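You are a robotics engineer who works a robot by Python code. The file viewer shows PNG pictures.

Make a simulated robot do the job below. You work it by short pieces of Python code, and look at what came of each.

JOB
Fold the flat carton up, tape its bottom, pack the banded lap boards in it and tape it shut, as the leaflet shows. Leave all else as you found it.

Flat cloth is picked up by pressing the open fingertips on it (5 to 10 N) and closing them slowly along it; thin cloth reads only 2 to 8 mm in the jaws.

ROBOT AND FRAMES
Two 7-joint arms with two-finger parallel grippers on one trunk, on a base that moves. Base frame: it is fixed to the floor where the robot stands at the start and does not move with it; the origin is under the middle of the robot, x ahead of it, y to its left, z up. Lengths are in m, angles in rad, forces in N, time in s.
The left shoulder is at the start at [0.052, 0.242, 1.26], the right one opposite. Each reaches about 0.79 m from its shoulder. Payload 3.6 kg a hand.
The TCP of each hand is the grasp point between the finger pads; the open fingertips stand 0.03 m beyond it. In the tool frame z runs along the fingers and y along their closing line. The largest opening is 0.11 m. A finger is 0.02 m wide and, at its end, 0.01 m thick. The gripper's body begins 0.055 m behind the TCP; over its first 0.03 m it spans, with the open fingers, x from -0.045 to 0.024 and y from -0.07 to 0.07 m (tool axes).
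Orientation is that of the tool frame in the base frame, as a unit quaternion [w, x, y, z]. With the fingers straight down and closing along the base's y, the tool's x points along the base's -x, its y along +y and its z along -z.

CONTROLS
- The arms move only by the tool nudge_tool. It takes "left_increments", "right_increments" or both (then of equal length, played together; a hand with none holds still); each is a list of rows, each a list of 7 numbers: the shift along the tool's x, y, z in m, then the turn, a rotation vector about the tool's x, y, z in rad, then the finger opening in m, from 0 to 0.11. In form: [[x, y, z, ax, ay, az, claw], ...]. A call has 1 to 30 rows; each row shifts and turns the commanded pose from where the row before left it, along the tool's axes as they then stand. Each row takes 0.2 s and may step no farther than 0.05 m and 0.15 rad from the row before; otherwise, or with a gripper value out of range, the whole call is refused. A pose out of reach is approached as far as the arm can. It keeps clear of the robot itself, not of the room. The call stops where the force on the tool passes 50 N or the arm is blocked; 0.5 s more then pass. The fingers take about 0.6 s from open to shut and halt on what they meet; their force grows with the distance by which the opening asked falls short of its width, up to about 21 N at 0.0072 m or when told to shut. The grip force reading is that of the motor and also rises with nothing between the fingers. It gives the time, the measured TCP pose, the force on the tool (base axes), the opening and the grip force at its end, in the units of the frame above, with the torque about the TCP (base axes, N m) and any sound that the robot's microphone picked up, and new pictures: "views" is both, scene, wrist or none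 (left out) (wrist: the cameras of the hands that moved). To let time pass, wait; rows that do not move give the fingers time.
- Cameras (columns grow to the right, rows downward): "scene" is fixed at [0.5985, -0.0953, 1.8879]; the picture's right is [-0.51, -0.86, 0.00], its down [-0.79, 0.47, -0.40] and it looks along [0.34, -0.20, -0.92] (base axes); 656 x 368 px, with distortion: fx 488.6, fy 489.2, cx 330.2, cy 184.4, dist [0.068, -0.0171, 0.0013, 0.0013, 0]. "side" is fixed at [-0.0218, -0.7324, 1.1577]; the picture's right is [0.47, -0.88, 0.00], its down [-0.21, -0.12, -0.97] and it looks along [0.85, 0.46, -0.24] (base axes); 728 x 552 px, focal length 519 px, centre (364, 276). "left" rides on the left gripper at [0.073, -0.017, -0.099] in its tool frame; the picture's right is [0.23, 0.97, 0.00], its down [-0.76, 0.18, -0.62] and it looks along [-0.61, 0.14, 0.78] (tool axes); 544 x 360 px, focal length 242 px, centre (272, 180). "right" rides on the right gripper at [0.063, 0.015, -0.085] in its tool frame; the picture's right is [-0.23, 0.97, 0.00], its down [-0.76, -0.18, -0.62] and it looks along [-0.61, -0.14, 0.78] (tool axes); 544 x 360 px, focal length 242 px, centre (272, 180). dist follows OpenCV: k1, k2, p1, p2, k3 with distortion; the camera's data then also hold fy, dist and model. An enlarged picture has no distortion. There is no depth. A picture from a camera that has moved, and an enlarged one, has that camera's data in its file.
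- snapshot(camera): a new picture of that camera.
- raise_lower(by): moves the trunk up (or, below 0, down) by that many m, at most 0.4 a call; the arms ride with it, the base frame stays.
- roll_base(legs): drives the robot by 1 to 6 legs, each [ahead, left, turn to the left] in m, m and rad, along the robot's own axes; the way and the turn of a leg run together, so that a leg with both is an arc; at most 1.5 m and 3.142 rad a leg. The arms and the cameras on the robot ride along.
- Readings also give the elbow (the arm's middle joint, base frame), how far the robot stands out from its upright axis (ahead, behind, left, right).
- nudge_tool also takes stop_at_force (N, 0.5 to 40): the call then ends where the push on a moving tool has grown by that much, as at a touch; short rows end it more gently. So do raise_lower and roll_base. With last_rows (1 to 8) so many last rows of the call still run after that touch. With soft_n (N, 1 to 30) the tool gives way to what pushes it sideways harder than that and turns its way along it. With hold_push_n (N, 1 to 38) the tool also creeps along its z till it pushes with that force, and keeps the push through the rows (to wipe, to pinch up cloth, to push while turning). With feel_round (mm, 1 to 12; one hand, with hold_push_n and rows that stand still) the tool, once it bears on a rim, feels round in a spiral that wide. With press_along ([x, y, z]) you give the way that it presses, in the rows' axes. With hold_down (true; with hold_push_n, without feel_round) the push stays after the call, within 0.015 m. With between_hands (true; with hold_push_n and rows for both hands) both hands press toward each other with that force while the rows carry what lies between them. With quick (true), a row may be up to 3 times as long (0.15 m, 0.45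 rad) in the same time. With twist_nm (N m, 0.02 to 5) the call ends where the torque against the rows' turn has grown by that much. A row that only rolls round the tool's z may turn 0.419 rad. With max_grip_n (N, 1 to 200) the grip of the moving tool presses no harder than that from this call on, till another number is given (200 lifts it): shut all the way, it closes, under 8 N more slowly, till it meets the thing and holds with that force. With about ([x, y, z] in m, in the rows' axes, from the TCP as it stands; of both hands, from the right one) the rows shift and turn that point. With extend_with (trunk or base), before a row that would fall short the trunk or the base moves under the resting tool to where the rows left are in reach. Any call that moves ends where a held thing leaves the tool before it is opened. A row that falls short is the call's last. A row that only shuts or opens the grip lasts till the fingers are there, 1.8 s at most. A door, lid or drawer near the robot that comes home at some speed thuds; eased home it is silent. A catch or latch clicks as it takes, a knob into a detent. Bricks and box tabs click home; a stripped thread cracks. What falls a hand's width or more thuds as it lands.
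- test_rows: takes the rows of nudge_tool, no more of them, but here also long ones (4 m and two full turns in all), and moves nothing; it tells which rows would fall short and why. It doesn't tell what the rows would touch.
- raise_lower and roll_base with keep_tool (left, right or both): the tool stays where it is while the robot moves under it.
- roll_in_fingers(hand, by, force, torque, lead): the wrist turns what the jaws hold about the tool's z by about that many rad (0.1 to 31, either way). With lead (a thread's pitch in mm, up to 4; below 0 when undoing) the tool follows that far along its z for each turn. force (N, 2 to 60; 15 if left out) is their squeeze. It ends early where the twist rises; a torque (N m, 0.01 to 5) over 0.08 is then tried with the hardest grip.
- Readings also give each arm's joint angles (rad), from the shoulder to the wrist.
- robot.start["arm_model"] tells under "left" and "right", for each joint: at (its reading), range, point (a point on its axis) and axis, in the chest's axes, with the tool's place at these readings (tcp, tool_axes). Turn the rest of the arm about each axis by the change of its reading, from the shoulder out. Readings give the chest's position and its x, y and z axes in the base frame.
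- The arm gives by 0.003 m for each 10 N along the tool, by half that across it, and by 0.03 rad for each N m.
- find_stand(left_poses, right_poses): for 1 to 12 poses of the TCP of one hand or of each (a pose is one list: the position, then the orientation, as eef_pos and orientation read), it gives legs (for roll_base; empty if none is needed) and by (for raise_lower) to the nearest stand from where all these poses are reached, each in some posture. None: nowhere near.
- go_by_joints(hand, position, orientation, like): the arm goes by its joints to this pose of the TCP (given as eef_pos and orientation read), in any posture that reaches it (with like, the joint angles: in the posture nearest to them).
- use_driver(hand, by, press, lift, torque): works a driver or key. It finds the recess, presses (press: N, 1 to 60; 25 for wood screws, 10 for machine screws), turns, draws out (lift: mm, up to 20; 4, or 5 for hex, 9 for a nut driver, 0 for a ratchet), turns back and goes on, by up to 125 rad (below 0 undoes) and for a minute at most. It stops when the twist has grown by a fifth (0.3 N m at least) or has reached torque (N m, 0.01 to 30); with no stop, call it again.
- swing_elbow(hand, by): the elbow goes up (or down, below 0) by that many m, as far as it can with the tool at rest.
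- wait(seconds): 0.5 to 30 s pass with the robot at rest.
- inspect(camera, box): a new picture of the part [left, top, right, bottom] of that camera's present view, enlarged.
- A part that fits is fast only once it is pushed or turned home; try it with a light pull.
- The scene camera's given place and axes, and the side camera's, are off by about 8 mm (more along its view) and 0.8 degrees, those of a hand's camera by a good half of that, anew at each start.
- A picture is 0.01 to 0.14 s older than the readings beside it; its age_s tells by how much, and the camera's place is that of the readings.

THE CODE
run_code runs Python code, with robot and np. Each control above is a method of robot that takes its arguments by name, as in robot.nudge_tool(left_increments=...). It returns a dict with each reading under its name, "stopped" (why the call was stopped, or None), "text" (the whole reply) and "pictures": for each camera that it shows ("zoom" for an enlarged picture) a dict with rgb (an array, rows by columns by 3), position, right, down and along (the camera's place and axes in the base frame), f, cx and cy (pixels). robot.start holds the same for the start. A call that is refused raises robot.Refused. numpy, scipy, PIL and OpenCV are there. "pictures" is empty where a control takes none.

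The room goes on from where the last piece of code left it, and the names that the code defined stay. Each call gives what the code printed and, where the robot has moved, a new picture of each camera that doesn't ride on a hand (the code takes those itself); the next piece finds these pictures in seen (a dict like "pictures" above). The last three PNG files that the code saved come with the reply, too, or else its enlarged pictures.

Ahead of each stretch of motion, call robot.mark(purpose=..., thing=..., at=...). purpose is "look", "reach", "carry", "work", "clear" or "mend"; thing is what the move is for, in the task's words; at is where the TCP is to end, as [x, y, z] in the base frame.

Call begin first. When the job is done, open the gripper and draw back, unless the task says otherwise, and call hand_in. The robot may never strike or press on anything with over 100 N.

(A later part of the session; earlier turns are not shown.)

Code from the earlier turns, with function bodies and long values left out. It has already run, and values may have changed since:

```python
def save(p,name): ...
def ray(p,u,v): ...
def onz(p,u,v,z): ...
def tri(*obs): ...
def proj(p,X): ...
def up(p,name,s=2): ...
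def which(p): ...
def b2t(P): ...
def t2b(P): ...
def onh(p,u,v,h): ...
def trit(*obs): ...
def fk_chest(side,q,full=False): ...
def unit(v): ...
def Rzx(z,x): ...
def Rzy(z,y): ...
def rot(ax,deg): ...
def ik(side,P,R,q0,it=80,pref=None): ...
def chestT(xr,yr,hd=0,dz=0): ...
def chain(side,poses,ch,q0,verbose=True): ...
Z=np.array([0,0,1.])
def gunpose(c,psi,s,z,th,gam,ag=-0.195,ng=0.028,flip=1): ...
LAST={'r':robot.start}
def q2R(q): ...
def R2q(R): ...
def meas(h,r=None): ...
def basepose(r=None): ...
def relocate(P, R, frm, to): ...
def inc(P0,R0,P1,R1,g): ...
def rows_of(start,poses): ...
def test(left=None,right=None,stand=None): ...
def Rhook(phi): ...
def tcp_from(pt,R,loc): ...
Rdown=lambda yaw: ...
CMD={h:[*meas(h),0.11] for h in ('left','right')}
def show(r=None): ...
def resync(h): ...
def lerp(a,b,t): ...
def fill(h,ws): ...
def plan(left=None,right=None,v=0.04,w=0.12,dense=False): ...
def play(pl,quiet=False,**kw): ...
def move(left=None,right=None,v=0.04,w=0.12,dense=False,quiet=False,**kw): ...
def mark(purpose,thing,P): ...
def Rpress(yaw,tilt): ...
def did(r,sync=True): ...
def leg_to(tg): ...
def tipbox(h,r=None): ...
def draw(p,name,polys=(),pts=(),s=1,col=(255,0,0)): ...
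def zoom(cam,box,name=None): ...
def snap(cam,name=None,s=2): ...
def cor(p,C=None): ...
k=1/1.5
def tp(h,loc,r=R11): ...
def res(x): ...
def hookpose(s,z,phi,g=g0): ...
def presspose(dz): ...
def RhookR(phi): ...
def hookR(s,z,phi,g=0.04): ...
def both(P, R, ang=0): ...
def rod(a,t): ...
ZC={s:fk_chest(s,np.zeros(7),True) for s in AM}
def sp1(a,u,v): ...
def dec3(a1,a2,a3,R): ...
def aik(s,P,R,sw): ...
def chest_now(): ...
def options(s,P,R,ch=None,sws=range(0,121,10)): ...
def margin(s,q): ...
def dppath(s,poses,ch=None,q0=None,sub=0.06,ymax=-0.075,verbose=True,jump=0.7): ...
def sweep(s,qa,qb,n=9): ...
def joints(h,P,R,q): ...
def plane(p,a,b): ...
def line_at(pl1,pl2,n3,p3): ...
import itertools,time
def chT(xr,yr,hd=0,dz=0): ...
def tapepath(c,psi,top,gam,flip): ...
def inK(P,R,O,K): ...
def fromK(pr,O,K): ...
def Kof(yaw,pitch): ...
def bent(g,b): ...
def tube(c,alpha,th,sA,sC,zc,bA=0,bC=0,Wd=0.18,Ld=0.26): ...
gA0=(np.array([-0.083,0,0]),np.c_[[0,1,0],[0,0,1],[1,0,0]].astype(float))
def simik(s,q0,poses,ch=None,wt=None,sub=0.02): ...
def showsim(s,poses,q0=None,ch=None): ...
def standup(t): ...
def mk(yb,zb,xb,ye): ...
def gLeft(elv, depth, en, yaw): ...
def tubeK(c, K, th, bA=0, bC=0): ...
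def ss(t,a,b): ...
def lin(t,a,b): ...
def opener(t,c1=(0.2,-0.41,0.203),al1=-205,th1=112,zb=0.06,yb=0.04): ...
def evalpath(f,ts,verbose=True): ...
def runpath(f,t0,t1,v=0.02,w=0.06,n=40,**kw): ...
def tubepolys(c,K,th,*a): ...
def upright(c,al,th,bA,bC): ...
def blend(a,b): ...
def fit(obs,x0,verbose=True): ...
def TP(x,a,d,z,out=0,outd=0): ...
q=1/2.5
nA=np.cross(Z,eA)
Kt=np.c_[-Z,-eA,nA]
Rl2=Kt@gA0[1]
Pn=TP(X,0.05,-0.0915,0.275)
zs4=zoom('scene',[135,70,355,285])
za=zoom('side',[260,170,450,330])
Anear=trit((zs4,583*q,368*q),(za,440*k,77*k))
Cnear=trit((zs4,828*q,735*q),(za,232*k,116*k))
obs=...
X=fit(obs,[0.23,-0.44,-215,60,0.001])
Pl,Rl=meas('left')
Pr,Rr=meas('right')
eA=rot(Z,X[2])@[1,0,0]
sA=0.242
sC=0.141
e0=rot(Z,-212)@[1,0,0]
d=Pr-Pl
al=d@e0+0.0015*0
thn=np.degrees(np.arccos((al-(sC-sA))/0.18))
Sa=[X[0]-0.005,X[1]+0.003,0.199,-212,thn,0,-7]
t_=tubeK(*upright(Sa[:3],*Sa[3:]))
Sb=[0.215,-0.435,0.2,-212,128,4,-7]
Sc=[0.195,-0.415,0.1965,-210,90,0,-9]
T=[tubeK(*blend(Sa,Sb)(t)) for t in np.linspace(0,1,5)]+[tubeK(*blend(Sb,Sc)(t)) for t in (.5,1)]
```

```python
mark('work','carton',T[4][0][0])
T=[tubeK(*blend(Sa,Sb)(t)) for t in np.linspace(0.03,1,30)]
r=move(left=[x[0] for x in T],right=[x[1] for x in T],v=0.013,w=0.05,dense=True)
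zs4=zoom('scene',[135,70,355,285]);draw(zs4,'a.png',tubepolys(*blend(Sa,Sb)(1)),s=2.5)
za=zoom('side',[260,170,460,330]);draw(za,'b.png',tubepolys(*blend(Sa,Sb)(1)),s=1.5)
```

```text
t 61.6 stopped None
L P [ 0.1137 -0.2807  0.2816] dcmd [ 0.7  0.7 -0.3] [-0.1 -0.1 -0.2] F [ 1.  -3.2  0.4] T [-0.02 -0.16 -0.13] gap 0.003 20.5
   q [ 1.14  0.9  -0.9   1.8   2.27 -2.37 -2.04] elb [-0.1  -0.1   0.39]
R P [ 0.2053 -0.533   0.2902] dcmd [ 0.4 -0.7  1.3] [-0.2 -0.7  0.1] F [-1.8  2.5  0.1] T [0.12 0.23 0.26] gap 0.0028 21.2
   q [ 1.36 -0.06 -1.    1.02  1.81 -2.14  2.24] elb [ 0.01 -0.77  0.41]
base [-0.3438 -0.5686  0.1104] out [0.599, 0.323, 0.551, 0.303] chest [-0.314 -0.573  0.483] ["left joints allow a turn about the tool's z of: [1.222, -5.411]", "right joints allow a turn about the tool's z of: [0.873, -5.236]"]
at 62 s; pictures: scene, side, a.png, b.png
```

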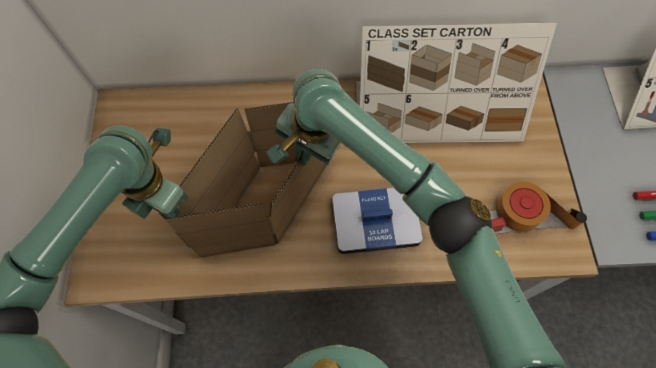

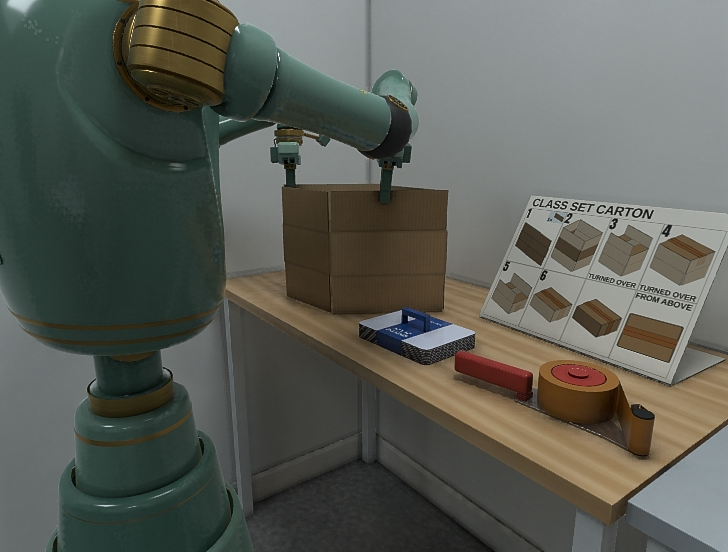

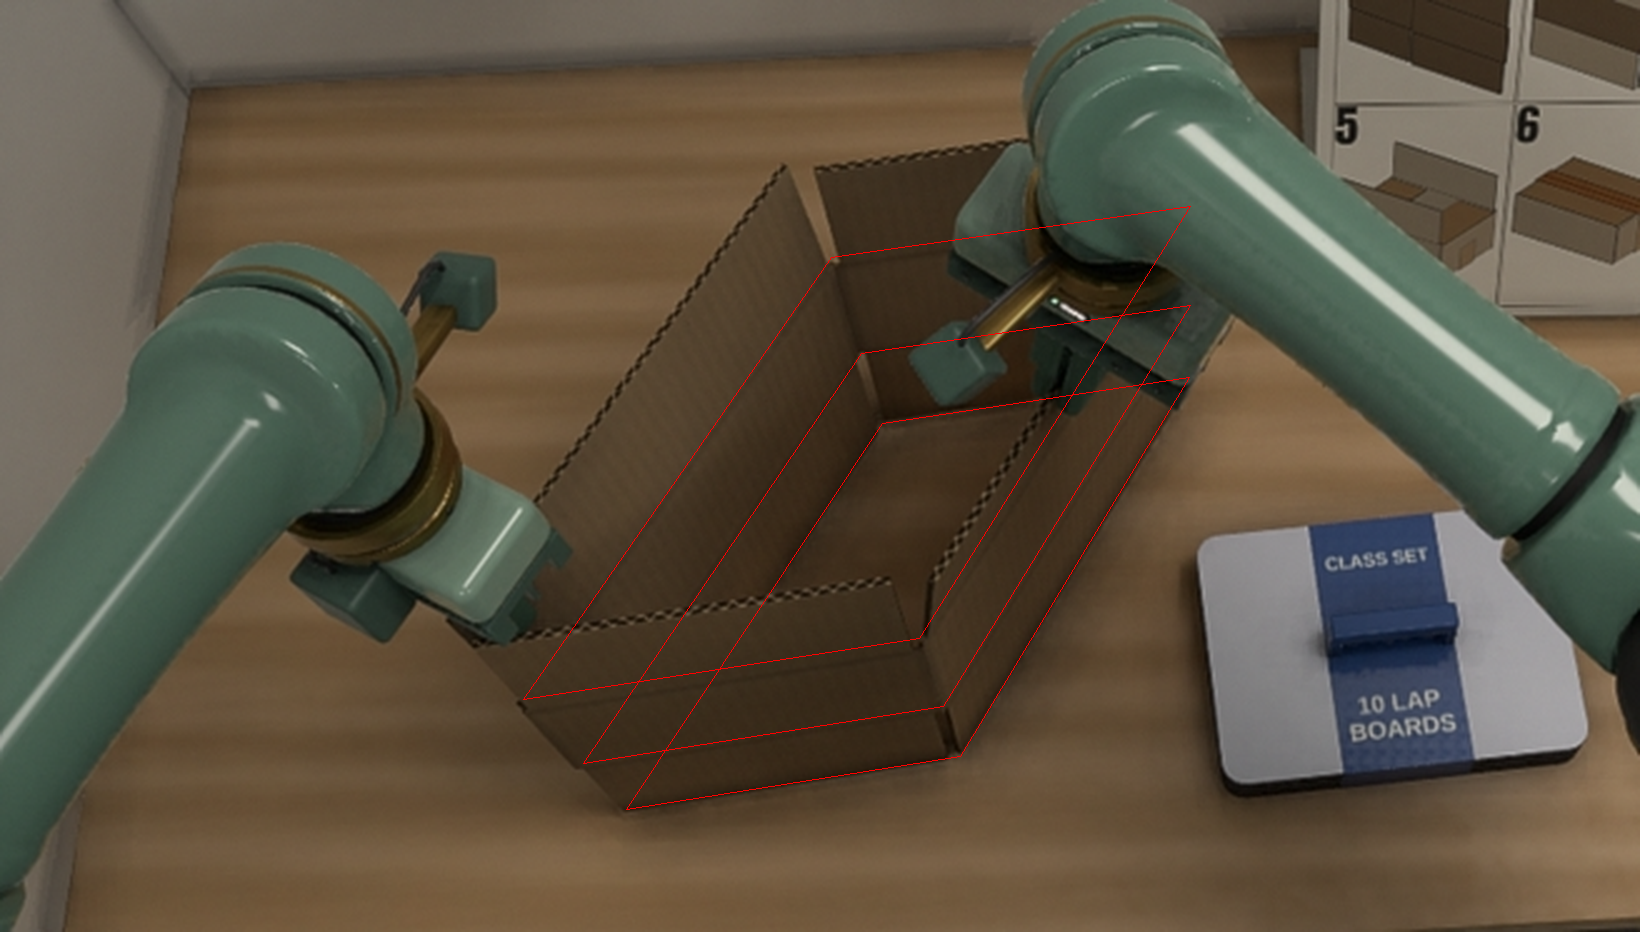

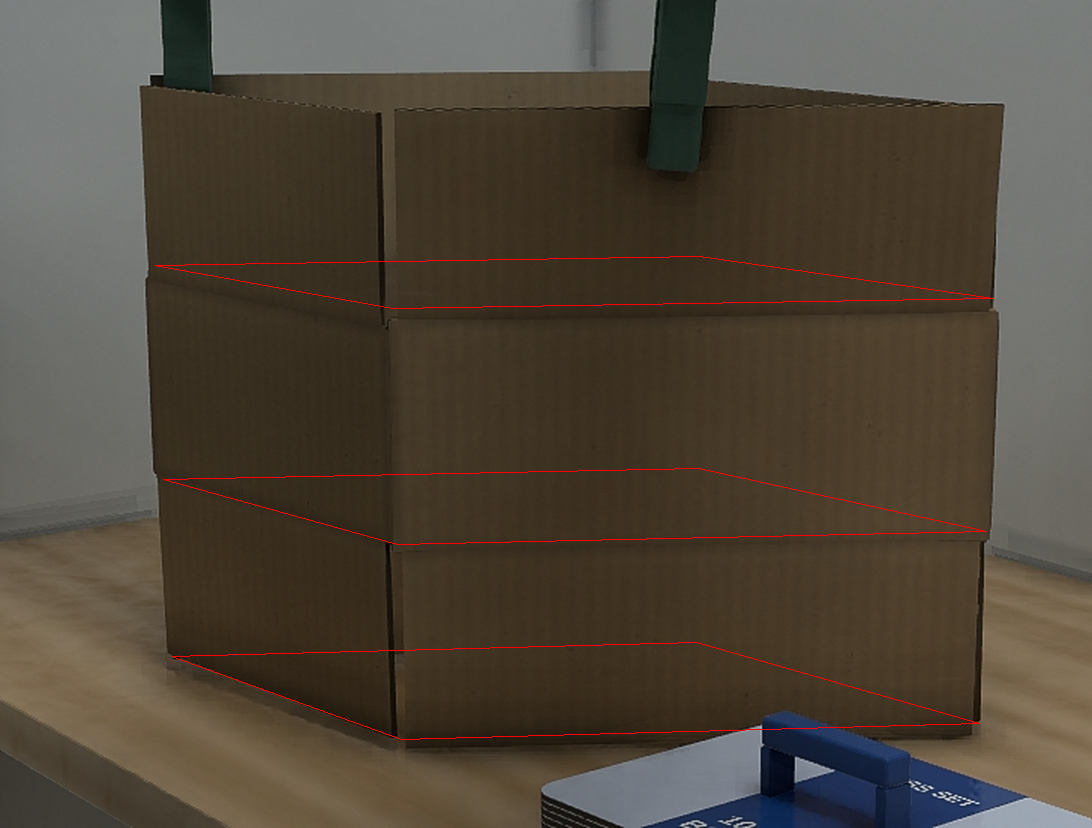

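```python
mark('carry','carton',tubeK(*blend(Sb,Sc)(1))[0][0])
r=runpath(blend(Sb,Sc),0,1,v=0.015,w=0.05)
mark('clear','carton',CMD['left'][0])
r=move(left=[(None,None,0.04)],right=[(None,None,0.04)])
zs4=zoom('scene',[135,70,355,285]);draw(zs4,'a.png',tubepolys(*blend(Sb,Sc)(1)),s=2.5)
za=zoom('side',[260,170,460,330]);draw(za,'b.png',tubepolys(*blend(Sb,Sc)(1)),s=1.5)
```

```text
t 63.2 stopped None
L P [ 0.1434 -0.2781  0.2782] dcmd [ 0.4 -1.7 -0.2] [-0.  -0.1  0. ] F [0.9 1.2 0.4] T [-0.01 -0.13 -0.09] gap 0.003 21.4
   q [ 1.16  0.82 -0.9   1.7   2.18 -2.42 -2.03] elb [-0.08 -0.12  0.39]
R P [ 0.1328 -0.4997  0.288 ] dcmd [ 0.5 -0.3  0.5] [ 0.2 -0.3  0.5] F [ 0.1 -0.7  1.6] T [-0.23 -0.01  0.28] gap 0.0028 20.7
   q [ 1.33 -0.05 -1.1   1.3   1.93 -2.23  2.54] elb [ 0.   -0.77  0.39]
base [-0.3438 -0.5686  0.1104] out [0.586, 0.323, 0.533, 0.302] chest [-0.314 -0.573  0.483] ["left joints allow a turn about the tool's z of: [1.222, -5.411]", "right joints allow a turn about the tool's z of: [0.524, -5.76]"]
t 64.1 stopped None
L P [ 0.1433 -0.2786  0.278 ] dcmd [ 0.5 -1.2  0. ] [-0.  0.  0.] F [ 0.4  0.1 -0.7] T [0.04 0.01 0.01] gap 0.0399 0.1
   q [ 1.16  0.82 -0.9   1.7   2.18 -2.42 -2.02] elb [-0.08 -0.12  0.39]
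R P [ 0.1337 -0.499   0.2878] dcmd [-0.4 -0.9  0.7] [ 0.2 -0.3  0.5] F [-0.7  0.7 -0.4] T [-0.02  0.    0.01] gap 0.0399 0.0
   q [ 1.32 -0.05 -1.1   1.3   1.92 -2.22  2.53] elb [ 0.   -0.77  0.39]
base [-0.3438 -0.5686  0.1104] out [0.586, 0.323, 0.533, 0.302] chest [-0.314 -0.573  0.483] ["left joints allow a turn about the tool's z of: [1.222, -5.411]", "right joints allow a turn about the tool's z of: [0.524, -5.76]"]
at 64 s; pictures: scene, side, a.png, b.png
```

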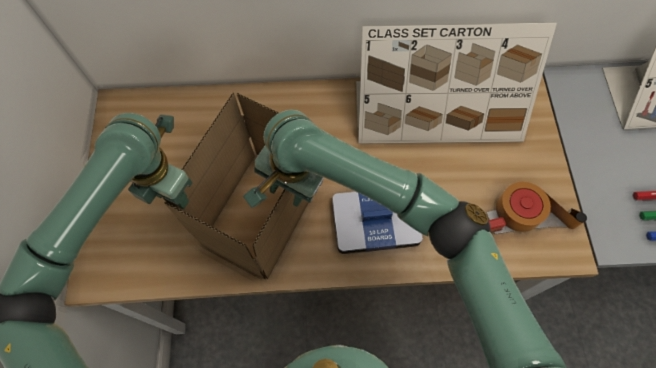

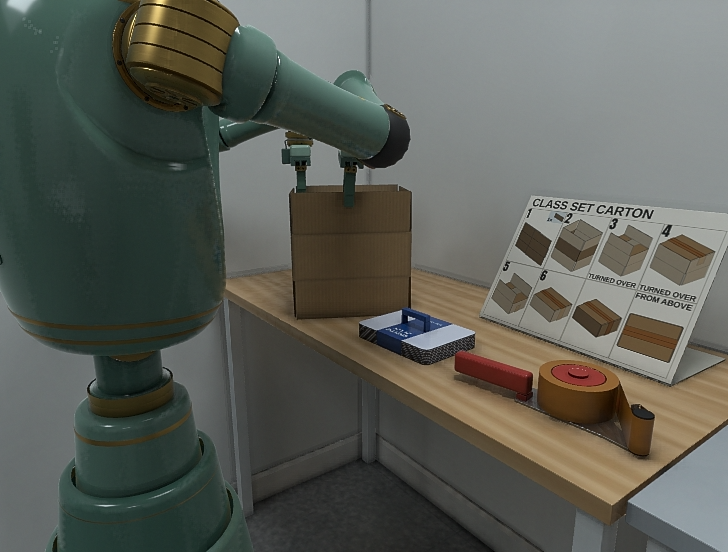

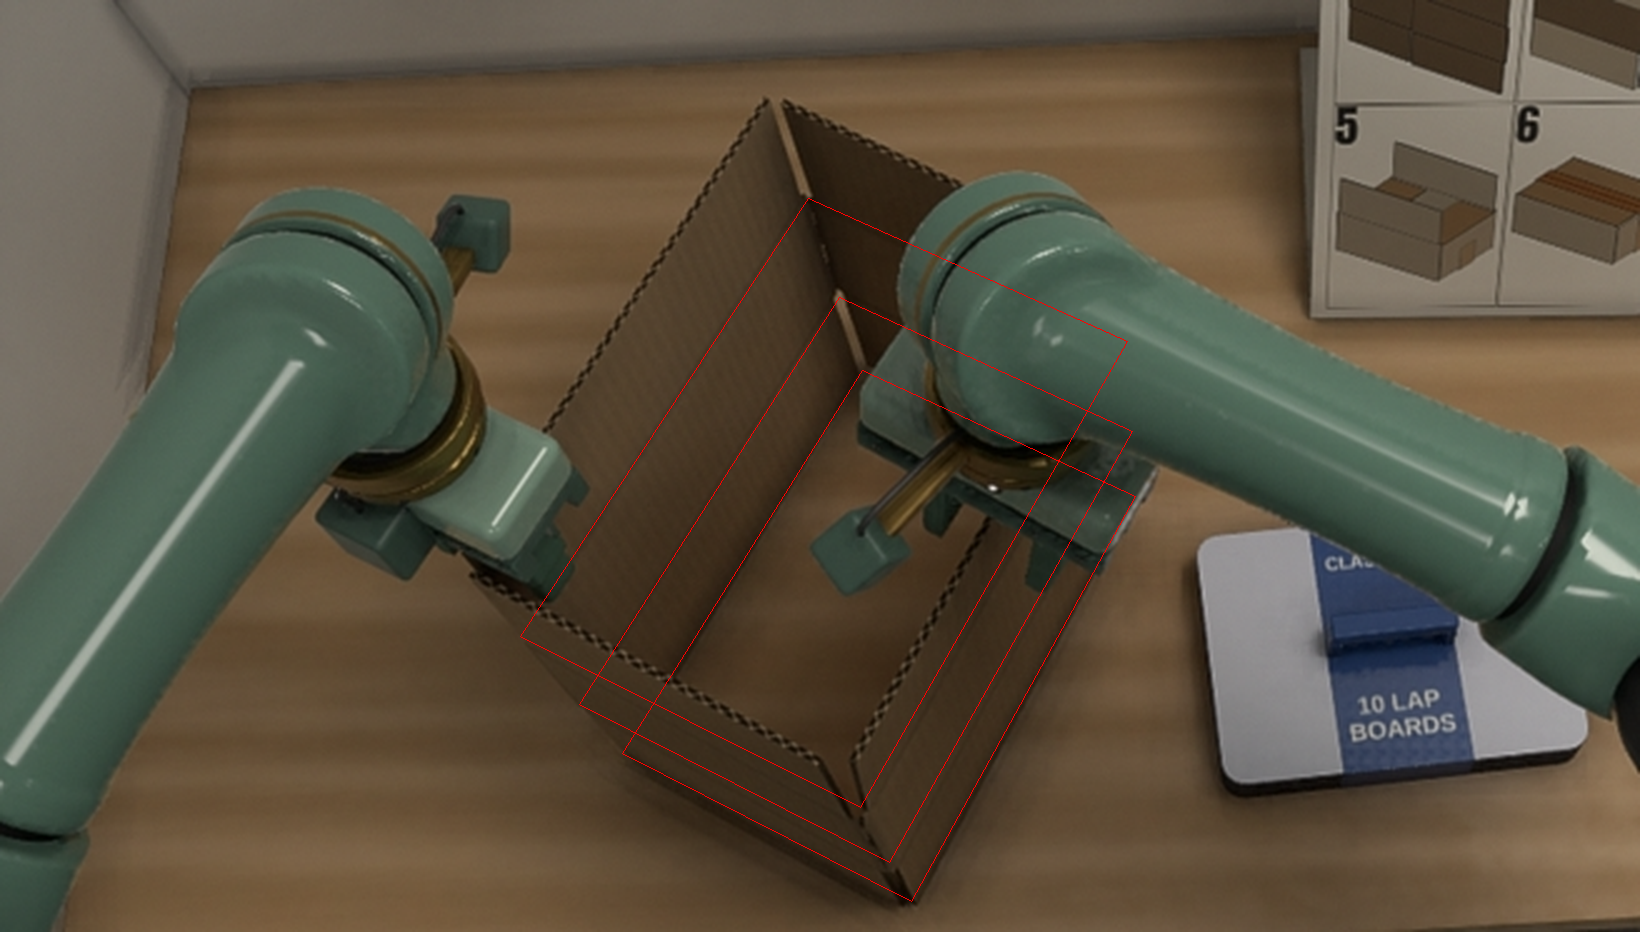

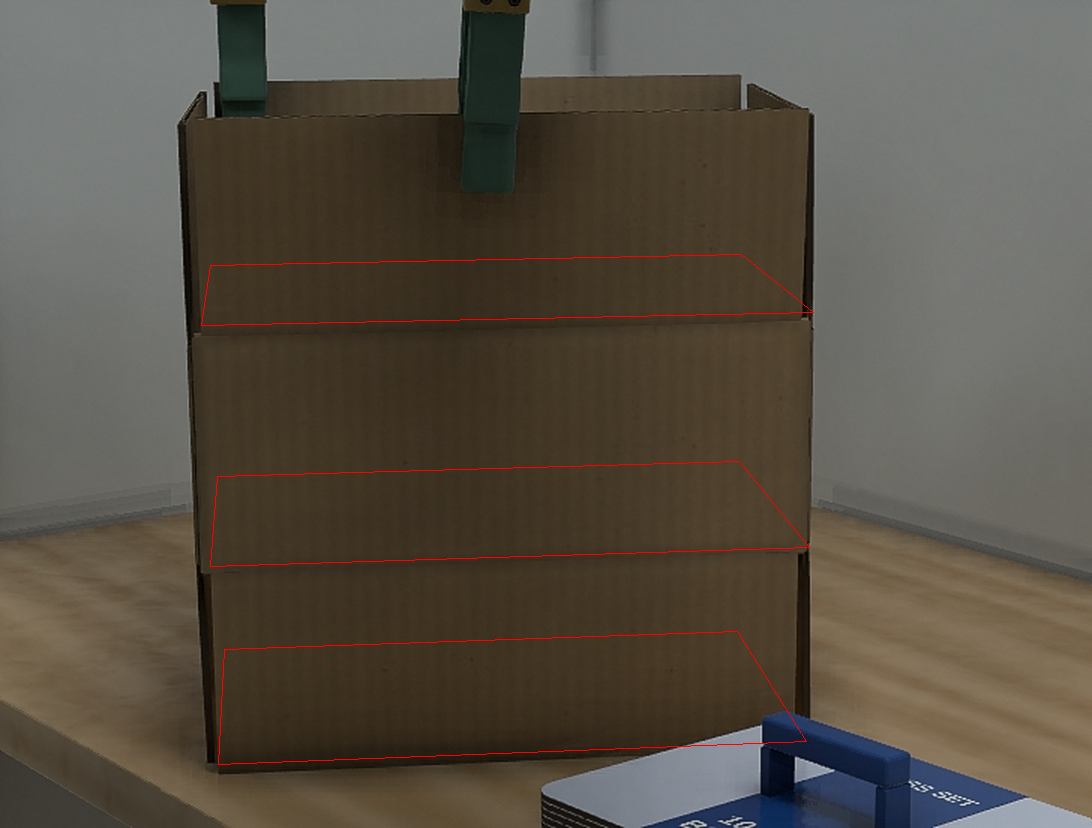

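```python
obs=[(zs4,806*q,196*q,lambda x:TP(x,-.13,-.09,.19)),(zs4,838*q,291*q,lambda x:TP(x,-.13,-.09,.092)),(zs4,858*q,818*q,lambda x:TP(x,.13,.09,.19)),(zs4,908*q,906*q,lambda x:TP(x,.13,.091,0)),
 (zs4,473*q,575*q,lambda x:TP(x,.1315,-.087,.279)),(zs4,819*q,762*q,lambda x:TP(x,.1315,.087,.279)),(zs4,784*q,101*q,lambda x:TP(x,-.1315,-.087,.279)),(zs4,767*q,99*q,lambda x:TP(x,-.127,-.0915,.282)),
 (za,196*k,334*k,lambda x:TP(x,.13,.093,.193)),(za,811*k,318*k,lambda x:TP(x,-.13,.093,.193)),(za,218*k,773*k,lambda x:TP(x,.127,.093,0)),(za,749*k,84*k,lambda x:TP(x,-.1315,-.087,.279)),(za,740*k,75*k,lambda x:TP(x,-.127,-.0915,.282)),(za,215*k,82*k,lambda x:TP(x,.127,-.0915,.282))]
X=fit(obs,[0.195,-0.415,-210,90,0.001])
class Box:
    def __init__(s,cx,cy,al,zl):
        s.c=np.array([cx,cy,0.]); s.al=al; s.u=rot(Z,al)@[1,0,0]; s.w=np.cross(s.u,Z); s.zl=zl; s.zs=zl-0.003
    def P(s,a,b,z): return s.c+a*s.u+b*s.w+z*Z
B=Box(X[0],X[1],X[2],0.193+X[4])
def foldpose(B,out,half,zc,phi,r,tau,g,xs,side=0,off=0.0,along=0):
    # out: outward unit of that wall; hand leans outward by tau; xs=+1: tool x outward
    t=np.radians(tau); p=np.radians(phi); z=-Z*np.cos(t)-out*np.sin(t); xo=out*np.cos(t)-Z*np.sin(t)
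    n=out*np.cos(p)+Z*np.sin(p); d=Z*np.cos(p)-out*np.sin(p)
    R=Rzx(z,xs*xo); cr=np.cross(Z,out)
    hinge=B.c+half*out+zc*Z+along*cr
    tip=hinge+r*d+(0.003+off)*n+0.01*abs(xo@n)*n
    if phi<-tau+0: tip=tip+(0.089-r)*np.tan(np.radians(-tau-phi))*n
    return (tip-0.03*z,R,g)
def shortseq(B,sg,tau,xs,pmax=122):
    out=sg*B.u; f=lambda ph,off=0:foldpose(B,out,0.13,B.zs,ph,0.062,tau,0.07,xs,off=off)
    return [f(0,0.015)]+[f(ph) for ph in (0,30,60,90,pmax)]
def pathscore(s,poses,ch,q0,pre=None):
    o=simik(s,q0,(pre or [])+poses,ch,sub=0.04)
    return min(margin(s,a[0]) for a in o),max(a[3] for a in o),max(a[1][1] for a in o),max(np.linalg.norm(a[2]-ch[0]-ch[1]@ZC[s][2][1]) for a in o),o
for xr,yr,hd in [(-0.25,-0.6,0),(-0.22,-0.6,0),(-0.25,-0.6,15),(-0.22,-0.62,15),(-0.25,-0.64,25),(-0.22,-0.66,25),(-0.28,-0.6,25)]:
    ch=chT(xr,yr,hd)
    for s,sg,taus in (('right',-1,(-10,5)),('left',1,(0,20))):
        for tau in taus:
            for xs in (1,-1):
                o=dppath(s,shortseq(B,sg,tau,xs),ch,verbose=False,ymax=-0.085,sub=0.1)
                if o: print(xr,yr,hd,s,tau,xs,'m %.2f'%o[2],'sw',[a[0] for a in o[1]][::2],np.round(o[1][0][1],1))
```

```text
fit [   0.1955   -0.4133 -209.2437   87.6708    0.001 ] res mm [1.3 1.2 0.9 1.8 1.5 0.7 1.  0.8 0.7 1.8 0.5 0.9 0.7 1. ]
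-0.25 -0.6 0 left 0 1 m 0.05 sw [72, 72, 72] [ 0.9  1.1 -0.8  2.5  2.3 -2.4  1.6]
-0.25 -0.6 0 left 0 -1 m 0.05 sw [72, 72, 72] [ 0.9  1.1 -0.8  2.5  2.3 -2.4 -1.6]
-0.25 -0.6 15 right -10 1 m 0.37 sw [72, 72, 72] [ 1.5  0.  -1.3  0.9  1.8 -2.1 -0.8]
-0.25 -0.6 15 right -10 -1 m 0.38 sw [78, 78, 78] [ 1.5  0.  -1.4  0.9  1.9 -2.1  2.3]
-0.25 -0.6 15 right 5 1 m 0.41 sw [78, 78, 78] [ 1.6  0.  -1.3  0.7 -2.4  2.   0.8]
-0.25 -0.6 15 right 5 -1 m 0.41 sw [78, 78, 78] [ 1.6  0.  -1.3  0.7 -2.4  2.  -2.4]
-0.25 -0.6 15 left 0 1 m 0.30 sw [78, 78, 78] [ 1.4  0.8 -1.3  2.2  2.2 -2.2  1.4]
-0.25 -0.6 15 left 0 -1 m 0.30 sw [78, 78, 78] [ 1.4  0.8 -1.3  2.2  2.2 -2.2 -1.8]
-0.25 -0.6 15 left 20 1 m 0.07 sw [60, 60, 60] [ 0.8  0.9 -0.7  2.4  1.9 -2.2  1.2]
-0.25 -0.6 15 left 20 -1 m 0.07 sw [60, 60, 60] [ 0.8  0.9 -0.7  2.4  1.9 -2.2 -1.9]
-0.22 -0.62 15 right -10 1 m 0.33 sw [78, 78, 78] [ 1.5  0.  -1.4  1.   1.9 -2.1 -0.7]
-0.22 -0.62 15 right -10 -1 m 0.29 sw [78, 78, 78] [ 1.5  0.  -1.4  1.   1.9 -2.1  2.5]
-0.22 -0.62 15 right 5 1 m 0.38 sw [78, 78, 78] [ 1.5  0.  -1.3  0.9 -2.4  2.   0.9]
-0.22 -0.62 15 right 5 -1 m 0.38 sw [78, 78, 78] [ 1.5  0.  -1.3  0.9 -2.4  2.  -2.2]
-0.22 -0.62 15 left 0 1 m 0.19 sw [78, 78, 78] [ 1.3  0.9 -1.2  2.3  2.3 -2.2  1.4]
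-0.22 -0.62 15 left 0 -1 m 0.19 sw [84, 84, 84] [ 1.5  0.9 -1.4  2.3 -2.3  2.1 -0.1]
-0.25 -0.64 25 right -10 1 m 0.50 sw [72, 72, 72] [ 1.5  0.2 -1.2  1.1  1.9 -2.2 -0.6]
-0.25 -0.64 25 right -10 -1 m 0.51 sw [96, 96, 96] [ 1.7  0.2 -1.7  1.1 -2.3  1.9 -1.9]
-0.25 -0.64 25 right 5 1 m 0.54 sw [66, 66, 66] [ 1.5  0.2 -1.1  0.9  2.  -2.2 -0.8]
-0.25 -0.64 25 right 5 -1 m 0.44 sw [72, 72, 72] [ 1.5  0.2 -1.2  0.9  2.1 -2.1  2.3]
-0.25 -0.64 25 left 0 1 m 0.49 sw [78, 78, 78] [ 1.4  0.7 -1.3  2.   2.2 -2.2  1.1]
-0.25 -0.64 25 left 0 -1 m 0.49 sw [78, 78, 78] [ 1.4  0.7 -1.3  2.   2.2 -2.2 -2. ]
-0.25 -0.64 25 left 20 1 m 0.27 sw [66, 66, 66] [ 1.   0.8 -0.9  2.2  1.9 -2.   0.9]
-0.25 -0.64 25 left 20 -1 m 0.27 sw [66, 66, 66] [ 1.   0.8 -0.9  2.2  1.9 -2.  -2.2]
-0.22 -0.66 25 right -10 1 m 0.44 sw [72, 72, 72] [ 1.5  0.2 -1.2  1.1  1.9 -2.3 -0.5]
-0.22 -0.66 25 right -10 -1 m 0.45 sw [96, 96, 96] [ 1.7  0.2 -1.6  1.1 -2.3  1.9 -1.8]
-0.22 -0.66 25 right 5 1 m 0.52 sw [72, 72, 72] [ 1.5  0.2 -1.2  1.   2.1 -2.1 -0.7]
-0.22 -0.66 25 right 5 -1 m 0.53 sw [84, 84, 84] [ 1.6  0.2 -1.4  1.  -2.2  2.  -2. ]
-0.22 -0.66 25 left 0 1 m 0.39 sw [78, 78, 78] [ 1.4  0.8 -1.3  2.1  2.2 -2.2  1.1]
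-0.22 -0.66 25 left 0 -1 m 0.39 sw [78, 78, 78] [ 1.4  0.8 -1.3  2.1  2.2 -2.2 -2. ]
-0.22 -0.66 25 left 20 1 m 0.19 sw [66, 66, 66] [ 0.9  0.9 -0.8  2.3  1.9 -2.   0.9]
-0.22 -0.66 25 left 20 -1 m 0.19 sw [66, 66, 66] [ 0.9  0.9 -0.8  2.3  1.9 -2.  -2.3]
-0.28 -0.6 25 right -10 1 m 0.64 sw [78, 78, 78] [ 1.5  0.3 -1.3  1.1  1.9 -2.1 -0.7]
-0.28 -0.6 25 right -10 -1 m 0.53 sw [96, 96, 96] [ 1.7  0.3 -1.7  1.1 -2.3  1.9 -2. ]
-0.28 -0.6 25 right 5 1 m 0.67 sw [72, 72, 72] [ 1.5  0.3 -1.2  0.9  2.1 -2.1 -0.9]
-0.28 -0.6 25 right 5 -1 m 0.51 sw [72, 72, 72] [ 1.5  0.3 -1.2  0.9  2.1 -2.1  2.2]
-0.28 -0.6 25 left 0 1 m 0.60 sw [78, 78, 78] [ 1.4  0.5 -1.3  1.9  2.2 -2.2  1.2]
-0.28 -0.6 25 left 0 -1 m 0.60 sw [78, 78, 78] [ 1.4  0.5 -1.3  1.9  2.2 -2.2 -1.9]
-0.28 -0.6 25 left 20 1 m 0.35 sw [66, 66, 66] [ 1.1  0.7 -1.   2.2  1.8 -2.   1. ]
-0.28 -0.6 25 left 20 -1 m 0.35 sw [66, 66, 66] [ 1.1  0.7 -1.   2.2  1.8 -2.  -2.1]
at 64 s; pictures: none, as the robot has not moved
```

```python
def segd(a,b,c,d):
    u=b-a;v=d-c;w=a-c;A=u@u;Bq=u@v;C=v@v;D=u@w;E=v@w;den=A*C-Bq*Bq
    s=np.clip((Bq*E-C*D)/den,0,1) if den>1e-12 else 0.
    t=np.clip((Bq*s+E)/C,0,1) if C>1e-12 else 0.
    s=np.clip((Bq*t-D)/A,0,1) if A>1e-12 else 0.
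    return np.linalg.norm(a+s*u-c-t*v)
def armcaps(s,q,ch,g=0.04):
    cp,cr=ch; P,R,pp,axs=fk_chest(s,q,True); P=cp+cr@P;R=cr@R;pp=cp+pp@cr.T; a6=cr@axs[5]
    cam=P+R@([0.073,-0.017,-0.099] if s=='left' else [0.063,0.015,-0.085])
    return [('up',pp[1],pp[3],0.06),('fore',pp[3],pp[5],0.052),('wr',pp[5]-0.03*a6,pp[5]+0.03*a6,0.052),('hand',pp[5],P-0.09*R[:,2],0.042),('body',P+R@[0,-.04,-.08],P+R@[0,.04,-.08],0.036),('cam',cam,cam,0.025),
            ('f1',P+R@[0,g/2+.007,-.05],P+R@[0,g/2+.005,.022],0.012),('f2',P+R@[0,-g/2-.007,-.05],P+R@[0,-g/2-.005,.022],0.012)]
def gunframe(B,s,z,th,b=0):
    t=np.radians(th); a=-B.u*np.cos(t)-Z*np.sin(t); n=-B.u*np.sin(t)+Z*np.cos(t)
    return B.P(s,b,z),np.c_[a,n,np.cross(a,n)]
def guncaps(O,G):
    p=lambda a,n,w=0:O+G@[a,n,w]
    return [('handle',p(-0.28,0.028),p(-0.17,0.028),0.02),('roll',p(-0.104,0.057),p(-0.104,0.057),0.062),('roller',p(0,0,-.015),p(0,0,.015),0.018)]
def chestcaps(ch):
    cp,cr=ch; return [('chest',cp+cr@[0,0,-0.25],cp+cr@[0,0,0.0],0.17),('head',cp+cr@[0.02,0,0.2],cp+cr@[0.02,0,0.3],0.12)]
def clear(A,Bc):
    return min((segd(a[1],a[2],b[1],b[2])-a[3]-b[3],a[0]+'-'+b[0]) for a in A for b in Bc)
def grip_in_gun(gam,flip,ag=-0.195,wg=0.0):
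    g=np.radians(gam); return np.array([ag,0.028,wg]),Rzy([np.sin(g),0,-np.cos(g)],[0,flip,0])
GP=[(-0.1465,-0.045,110),(-0.1465,0,105),(-0.133,0.0135,100),(-0.02,0.0135,90),(0.11,0.0135,75),(0.133,0.0135,55),(0.1465,0,47),(0.1465,-0.045,47),(0.15,-0.045,75)]
def holdpose(B,top,a,b,yawv,lean,leanv,g):
    # fingertips on the top at (a,b); closing line along yawv; hand leans by lean toward leanv
    z=-Z*np.cos(np.radians(lean))-unit(leanv)*np.sin(np.radians(lean)); R=Rzy(z,yawv)
    return (B.P(a,b,top)+0.01*abs(R[2,0])*Z-0.03*z,R,g)
def tapeeval(B,top,ch,gam,flip,verbose=False):
    gg=grip_in_gun(gam,flip); fr=[gunframe(B,s,top+z,th) for s,z,th in GP]
    o=dppath('right',[fromK(gg,*f) for f in fr],ch,verbose=False,sub=0.08,ymax=9)
    if not o: return None
    RC=[armcaps('right',x[1],ch,0.02)+guncaps(*f) for x,f in zip(o[1],fr)]
    cc=min(clear([c for c in rc if c[0] not in('up',)],chestcaps(ch)) for rc in RC)
    out={}
    for name,idx,cands in (('H1',range(0,4),[(0.095,0,B.w*sg,le,B.u) for le in (0,20,35) for sg in (1,-1)]),('H2',range(3,9),[(a,0.06,B.u*sg,le,B.w) for a in (-0.06,0,0.05) for le in (10,25,40) for sg in (1,-1)])):
        best=(-9,)
        for a,b,yv,le,lv in cands:
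            P,R,g=holdpose(B,top,a,b,yv,le,lv,0.03)
            for sw,qq,e,w_ in options('left',P,R,ch,range(30,121,15)):
                if e[1]>-0.085 or margin('left',qq)<0.15 or qq[3]<0.5 or qq[5]>0: continue
                LC=armcaps('left',qq,ch,0.03); c=min(clear(LC,RC[i]) for i in idx)
                if c[0]>best[0]: best=(round(c[0],3),c[1],a,le,sw,round(qq[3],1),round(qq[6],1))
        out[name]=best
    return 'm %.2f q4min %.1f q6 %s chest %.3f'%(o[2],min(x[1][3] for x in o[1]),np.round([o[1][i][1][5] for i in (0,3,5,7,8)],1),cc[0]),out
t0=time.time()
for xr,yr,hd in [(-0.28,-0.6,25),(-0.3,-0.58,15)]:
  for dz in (0,0.12):
    for gam,flip in ((0,1),(0,-1),(30,1),(30,-1)):
        print(xr,yr,hd,dz,gam,flip,tapeeval(B,0.197,chT(xr,yr,hd,dz),gam,flip))
print(time.time()-t0)
```

```text
-0.28 -0.6 25 0 0 1 ('m 0.27 q4min 1.5 q6 [ 0.2 -0.8 -1.6 -1.6 -1.4] chest -0.039', {'H1': (np.float64(0.09), 'f2-roller', 0.095, 35, 30, np.float64(2.1), np.float64(0.6)), 'H2': (np.float64(-0.017), 'body-roll', 0.05, 10, 120, np.float64(1.1), np.float64(-1.3))})
-0.28 -0.6 25 0 0 -1 ('m 0.27 q4min 1.5 q6 [-0.7 -0.9 -1.4 -1.3 -1.2] chest -0.042', {'H1': (np.float64(0.09), 'f2-roller', 0.095, 35, 30, np.float64(2.1), np.float64(0.6)), 'H2': (np.float64(-0.017), 'body-roll', 0.05, 10, 120, np.float64(1.1), np.float64(-1.3))})
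-0.28 -0.6 25 0 30 1 ('m 0.02 q4min 1.4 q6 [-1.4 -1.8 -2.5 -2.4 -2. ] chest -0.039', {'H1': (np.float64(0.09), 'f2-roller', 0.095, 35, 30, np.float64(2.1), np.float64(0.6)), 'H2': (np.float64(-0.017), 'body-roll', 0.05, 10, 120, np.float64(1.1), np.float64(-1.3))})
-0.28 -0.6 25 0 30 -1 ('m 0.08 q4min 1.4 q6 [-1.4 -1.8 -2.5 -2.4 -2. ] chest -0.039', {'H1': (np.float64(0.09), 'f2-roller', 0.095, 35, 30, np.float64(2.1), np.float64(0.6)), 'H2': (np.float64(-0.017), 'body-roll', 0.05, 10, 120, np.float64(1.1), np.float64(-1.3))})
-0.28 -0.6 25 0.12 0 1 ('m 0.42 q4min 1.2 q6 [ 0.4 -0.4 -1.1 -1.  -0.8] chest -0.034', {'H1': (np.float64(0.09), 'f2-roller', 0.095, 35, 30, np.float64(1.9), np.float64(0.2)), 'H2': (np.float64(-0.017), 'body-roll', 0.05, 10, 120, np.float64(0.9), np.float64(-1.5))})
-0.28 -0.6 25 0.12 0 -1 ('m 0.42 q4min 1.2 q6 [ 0.4 -0.4 -1.1 -1.  -0.8] chest -0.034', {'H1': (np.float64(0.09), 'f2-roller', 0.095, 35, 30, np.float64(1.9), np.float64(0.2)), 'H2': (np.float64(-0.017), 'body-roll', 0.05, 10, 120, np.float64(0.9), np.float64(-1.5))})
-0.28 -0.6 25 0.12 30 1 None
-0.28 -0.6 25 0.12 30 -1 ('m 0.18 q4min 1.2 q6 [-1.1 -1.4 -1.9 -1.9 -1.7] chest -0.037', {'H1': (np.float64(0.09), 'f2-roller', 0.095, 35, 30, np.float64(1.9), np.float64(0.2)), 'H2': (np.float64(-0.017), 'body-roll', 0.05, 10, 120, np.float64(0.9), np.float64(-1.5))})
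-0.3 -0.58 15 0 0 1 ('m 0.32 q4min 1.2 q6 [ 0.4 -0.5 -1.5 -1.5 -1.2] chest -0.034', {'H1': (np.float64(0.09), 'f2-roller', 0.095, 35, 30, np.float64(2.2), np.float64(0.7)), 'H2': (np.float64(-0.006), 'up-handle', 0.05, 25, 105, np.float64(1.0), np.float64(-1.3))})
-0.3 -0.58 15 0 0 -1 ('m 0.30 q4min 1.2 q6 [-0.8 -0.8 -1.2 -1.1 -1. ] chest -0.040', {'H1': (np.float64(0.09), 'f2-roller', 0.095, 35, 30, np.float64(2.2), np.float64(0.7)), 'H2': (np.float64(-0.006), 'up-handle', 0.05, 25, 105, np.float64(1.0), np.float64(-1.3))})
-0.3 -0.58 15 0 30 1 None
-0.3 -0.58 15 0 30 -1 ('m 0.05 q4min 1.0 q6 [-1.3 -1.5 -2.2 -2.2 -1.8] chest -0.043', {'H1': (np.float64(0.09), 'f2-roller', 0.095, 35, 30, np.float64(2.2), np.float64(0.7)), 'H2': (np.float64(-0.006), 'up-handle', 0.05, 25, 105, np.float64(1.0), np.float64(-1.3))})
-0.3 -0.58 15 0.12 0 1 ('m 0.38 q4min 0.8 q6 [ 0.7 -0.4 -1.1 -1.2 -0.9] chest -0.024', {'H1': (np.float64(0.09), 'f2-roller', 0.095, 35, 30, np.float64(2.0), np.float64(0.3)), 'H2': (np.float64(0.01), 'up-handle', 0.05, 25, 105, np.float64(0.7), np.float64(-1.5))})
-0.3 -0.58 15 0.12 0 -1 ('m 0.38 q4min 0.8 q6 [ 0.7 -0.4 -1.1 -1.2 -0.9] chest -0.024', {'H1': (np.float64(0.09), 'f2-roller', 0.095, 35, 30, np.float64(2.0), np.float64(0.3)), 'H2': (np.float64(0.01), 'up-handle', 0.05, 25, 105, np.float64(0.7), np.float64(-1.5))})
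-0.3 -0.58 15 0.12 30 1 ('m 0.13 q4min 0.7 q6 [ 0.7 -0.5 -1.9 -1.9 -1.5] chest -0.035', {'H1': (np.float64(0.09), 'f2-roller', 0.095, 35, 30, np.float64(2.0), np.float64(0.3)), 'H2': (np.float64(0.01), 'up-handle', 0.05, 25, 105, np.float64(0.7), np.float64(-1.5))})
-0.3 -0.58 15 0.12 30 -1 ('m 0.15 q4min 0.7 q6 [-1.2 -1.2 -1.8 -1.7 -1.5] chest -0.044', {'H1': (np.float64(0.09), 'f2-roller', 0.095, 35, 30, np.float64(2.0), np.float64(0.3)), 'H2': (np.float64(0.01), 'up-handle', 0.05, 25, 105, np.float64(0.7), np.float64(-1.5))})
48.64449977874756
at 64 s; pictures: none, as the robot has not moved
```

```python
def chestcaps(ch):
    cp,cr=ch; return [('chest',cp+cr@[-0.01,0,-0.25],cp+cr@[-0.01,0,-0.05],0.16)]
GP=[(-0.1465,-0.045,102),(-0.133,0.0135,98),(-0.02,0.0135,90),(0.11,0.0135,75),(0.133,0.0135,55),(0.1465,-0.045,47),(0.15,-0.045,75)]
def tapeeval(B,top,ch,gam,ymax=9):
    gg=grip_in_gun(gam,1); fr=[gunframe(B,s,top+z,th) for s,z,th in GP]; RC=[];ms=[];q4=[]
    for f in fr:
        op=[o for o in options('right',*fromK(gg,*f),ch,(45,70,95))]
        if not op: return None
        o=max(op,key=lambda o:min(o[1][1]+0.4,2.513-o[1][3],2.86-abs(o[1][5]))); ms.append(min(o[1][1]+0.4,2.513-o[1][3],2.86-abs(o[1][5]))); q4.append(o[1][3])
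        RC.append(armcaps('right',o[1],ch,0.02)+guncaps(*f))
    cc=min(clear([c for c in rc if c[0] not in('up','fore')],chestcaps(ch)) for rc in RC)
    out={}
    for name,idx,cands in (('H2',range(2,7),[(a,0.065,le) for a in (0.0,0.06) for le in (25,40)]),('H3',range(3,7),[(a,0.05,le) for a in (-0.05,0.0) for le in (10,25)])):
        best=(-9,)
        for a,b,le in cands:
            P,R,g=holdpose(B,top,a,b,B.u,le,B.w,0.03)
            for sw,qq,e,w_ in options('left',P,R,ch,(70,95)):
                if e[1]>ymax or qq[3]<0.55 or qq[5]>0: continue
                LC=armcaps('left',qq,ch,0.03); c=min(clear(LC,RC[i]) for i in idx)
                if c[0]>best[0]: best=(round(float(c[0]),3),c[1],a,le,sw,round(float(e[1]),2))
        out[name]=best
    return round(min(ms),2),round(min(q4),1),round(cc[0],3),out
t0=time.time(); RES=[]
B0=Box(0,0,180,0.193)
for sR,wR,hd,dz,gam in itertools.product((0.42,0.48,0.54),(-0.35,-0.25,-0.15),(10,25,40),(0.05,0.18),(0,30)):
    if time.time()-t0>170: print('cut');break
    e=tapeeval(B0,0.197,chT(-sR,wR,hd,dz),gam)
    if e and e[0]>0.1 and e[1]>0.45: RES.append(((sR,wR,hd,dz,gam),e))
for r_ in sorted(RES,key=lambda r:-min(max(r[1][3]['H2'][0],r[1][3]['H3'][0]-0.015),r[1][2]+0.01))[:25]: print(r_[0],[float(x) for x in r_[1][:3]],r_[1][3])
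print(time.time()-t0)
```

```text
(0.42, -0.35, 40, 0.05, 0) [0.39, 0.8, -0.0] {'H2': (-0.017, 'cam-roll', 0.06, 25, 95, 0.1), 'H3': (-0.037, 'up-handle', 0.0, 10, 95, 0.04)}
(0.42, -0.25, 40, 0.18, 0) [0.39, 0.7, -0.028] {'H2': (-0.017, 'cam-roll', 0.06, 25, 95, 0.15), 'H3': (-9,)}
(0.42, -0.35, 40, 0.05, 30) [0.32, 0.8, -0.034] {'H2': (-0.017, 'cam-roll', 0.06, 25, 95, 0.1), 'H3': (-0.037, 'up-handle', 0.0, 10, 95, 0.04)}
(0.42, -0.15, 40, 0.18, 0) [0.19, 1.0, -0.044] {'H2': (0.016, 'cam-roll', 0.06, 40, 70, 0.22), 'H3': (-0.015, 'body-roll', 0.0, 10, 95, 0.14)}
(0.42, -0.25, 25, 0.05, 0) [0.21, 0.7, -0.054] {'H2': (0.025, 'f2-roller', 0.0, 40, 95, 0.22), 'H3': (0.038, 'body-roll', -0.05, 25, 95, 0.18)}
(0.42, -0.25, 40, 0.18, 30) [0.2, 0.9, -0.089] {'H2': (-0.017, 'cam-roll', 0.06, 25, 95, 0.15), 'H3': (-9,)}
(0.42, -0.25, 25, 0.05, 30) [0.18, 0.7, -0.112] {'H2': (0.025, 'f2-roller', 0.0, 40, 95, 0.22), 'H3': (0.038, 'body-roll', -0.05, 25, 95, 0.18)}
3.968550443649292
at 64 s; pictures: none, as the robot has not moved
```

```python
def simkeep(s,q,P,R,frm,to,n=12,dz0=0,dz1=0):
    out=[]
    for t in np.linspace(0,1,n+1)[1:]:
        b=np.array(frm)*(1-t)+np.array(to)*t; o=simik(s,q,[(P,R)],chT(*b,dz0*(1-t)+dz1*t))[0]; q=o[0]; out.append(o)
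    return out
def shortseq(B,sg,tau,xs,pmax=122,r=0.055):
    out=sg*B.u; f=lambda ph,off=0:foldpose(B,out,0.13,B.zs,ph,r,tau,0.07,xs,off=off)
    return [f(0,0.012)]+[f(ph) for ph in np.linspace(0,pmax,13)]
FS=np.array([-0.28,-0.6,25]); chF=chT(*FS)
sL=shortseq(B,1,18,1); sR=shortseq(B,-1,3,-1)
Pl,Rl=CMD['left'][:2]; Pr,Rr=CMD['right'][:2]
Rmid=Rzx(-Z,B.w)
preL=[(Pl+0.06*Z,rot(Z,15)@Rl,0.05),((Pl+sL[0][0])/2*[1,1,0]+0.345*Z+0.01*B.u,Rmid,0.07),(sL[0][0]*[1,1,0]+0.335*Z+0.012*B.u,sL[0][1],0.07)]
preR=[(Pr+0.05*Z,Rr,0.05),((Pr+sR[0][0])/2*[1,1,0]+0.35*Z,sR[0][1],0.07),(sR[0][0]*[1,1,0]+0.33*Z,sR[0][1],0.07)]
Q={}
for s,pre,sq in (('left',preL,sL),('right',preR,sR)):
    o=simkeep(s,LAST['r'][s+'_joint angles'],*CMD[s][:2],basepose(),FS)
    print(s,'keep: m %.2f ymax %.2f'%(min(margin(s,a[0]) for a in o),max(a[1][1] for a in o)),np.round(o[-1][0],2))
    Q[s]=showsim(s,pre+sq[::3]+sq[-1:],o[-1][0],chF)
for a,b in zip(Q['left'],Q['right']): print(clear(armcaps('left',a[0],chF,0.07),armcaps('right',b[0],chF,0.07)))
print(leg_to(FS))
```

```text
left keep: m 0.36 ymax -0.12 [ 1.26  0.33 -1.    1.47  2.11 -2.5  -2.17]
l [ 1.47  0.36 -1.12  1.45  2.3  -2.48 -1.86] m 0.38 elb [-0.1  -0.16  0.44] wr [ 0.14 -0.28  0.53] err 0.000
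l [ 1.7   0.52 -1.45  1.74  2.35 -2.11 -0.57] m 0.52 elb [-0.13 -0.12  0.5 ] wr [ 0.09 -0.3   0.54] err 0.000
l [ 1.77  0.77 -1.58  2.17  1.99 -1.55  0.93] m 0.35 elb [-0.2  -0.08  0.51] wr [-0.01 -0.3   0.52] err 0.000
l [ 1.62  0.73 -1.62  2.13  1.79 -1.47  0.91] m 0.38 elb [-0.19 -0.08  0.47] wr [ 0.   -0.3   0.46] err 0.000
l [ 1.62  0.62 -1.62  2.02  1.8  -1.47  0.91] m 0.49 elb [-0.16 -0.1   0.47] wr [ 0.03 -0.32  0.46] err 0.000
l [ 1.59  0.53 -1.62  1.91  1.76 -1.45  0.89] m 0.60 elb [-0.13 -0.12  0.46] wr [ 0.06 -0.34  0.44] err 0.000
l [ 1.53  0.48 -1.63  1.84  1.7  -1.42  0.86] m 0.67 elb [-0.12 -0.13  0.44] wr [ 0.07 -0.34  0.41] err 0.000
l [ 1.48  0.47 -1.65  1.81  1.63 -1.38  0.84] m 0.70 elb [-0.12 -0.13  0.43] wr [ 0.07 -0.34  0.39] err 0.000
l [ 1.46  0.48 -1.65  1.81  1.61 -1.37  0.84] m 0.70 elb [-0.13 -0.13  0.42] wr [ 0.07 -0.34  0.38] err 0.000
right keep: m 0.00 ymax -0.78 [ 1.47  0.56 -1.37  2.    2.04 -1.94  3.  ]
r [ 1.66  0.57 -1.42  1.98  2.19 -1.91  3.  ] m 0.00 elb [ 0.18 -0.81  0.49] wr [ 0.13 -0.53  0.53] err 0.000
r [ 1.55  0.44 -1.22  1.5   2.36 -2.33  2.84] m 0.16 elb [ 0.18 -0.77  0.46] wr [ 0.24 -0.5   0.54] err 0.000
r [ 1.51  0.26 -1.07  0.94  2.1  -2.35  2.42] m 0.51 elb [ 0.17 -0.72  0.45] wr [ 0.34 -0.49  0.52] err 0.000
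r [ 1.41  0.26 -1.05  0.95  1.95 -2.23  2.33] m 0.63 elb [ 0.17 -0.72  0.42] wr [ 0.34 -0.49  0.47] err 0.000
r [ 1.39  0.27 -1.08  1.07  2.   -2.25  2.46] m 0.55 elb [ 0.17 -0.72  0.41] wr [ 0.31 -0.48  0.47] err 0.000
r [ 1.36  0.26 -1.1   1.16  1.99 -2.23  2.53] m 0.47 elb [ 0.16 -0.72  0.4 ] wr [ 0.29 -0.46  0.45] err 0.000
r [ 1.3   0.25 -1.11  1.18  1.91 -2.17  2.52] m 0.48 elb [ 0.16 -0.72  0.38] wr [ 0.27 -0.46  0.42] err 0.000
r [ 1.25  0.23 -1.11  1.16  1.83 -2.11  2.47] m 0.53 elb [ 0.15 -0.72  0.37] wr [ 0.27 -0.46  0.4 ] err 0.000
r [ 1.23  0.23 -1.1   1.14  1.81 -2.09  2.44] m 0.56 elb [ 0.15 -0.72  0.37] wr [ 0.27 -0.46  0.39] err 0.000
(np.float64(0.08846960573893081), 'body-body')
(np.float64(0.08660087745782444), 'body-cam')
(np.float64(0.23507201444565937), 'hand-cam')
(np.float64(0.223105574905877), 'hand-cam')
(np.float64(0.15710882372937013), 'hand-cam')
(np.float64(0.09848866234931797), 'hand-cam')
(np.float64(0.06663390892162285), 'hand-cam')
(np.float64(0.06577225968719233), 'hand-cam')
(np.float64(0.07047074051159044), 'hand-cam')
[0.055891170163504485, -0.044855146043522864, 0.43440511482646693]
at 64 s; pictures: none, as the robot has not moved
```

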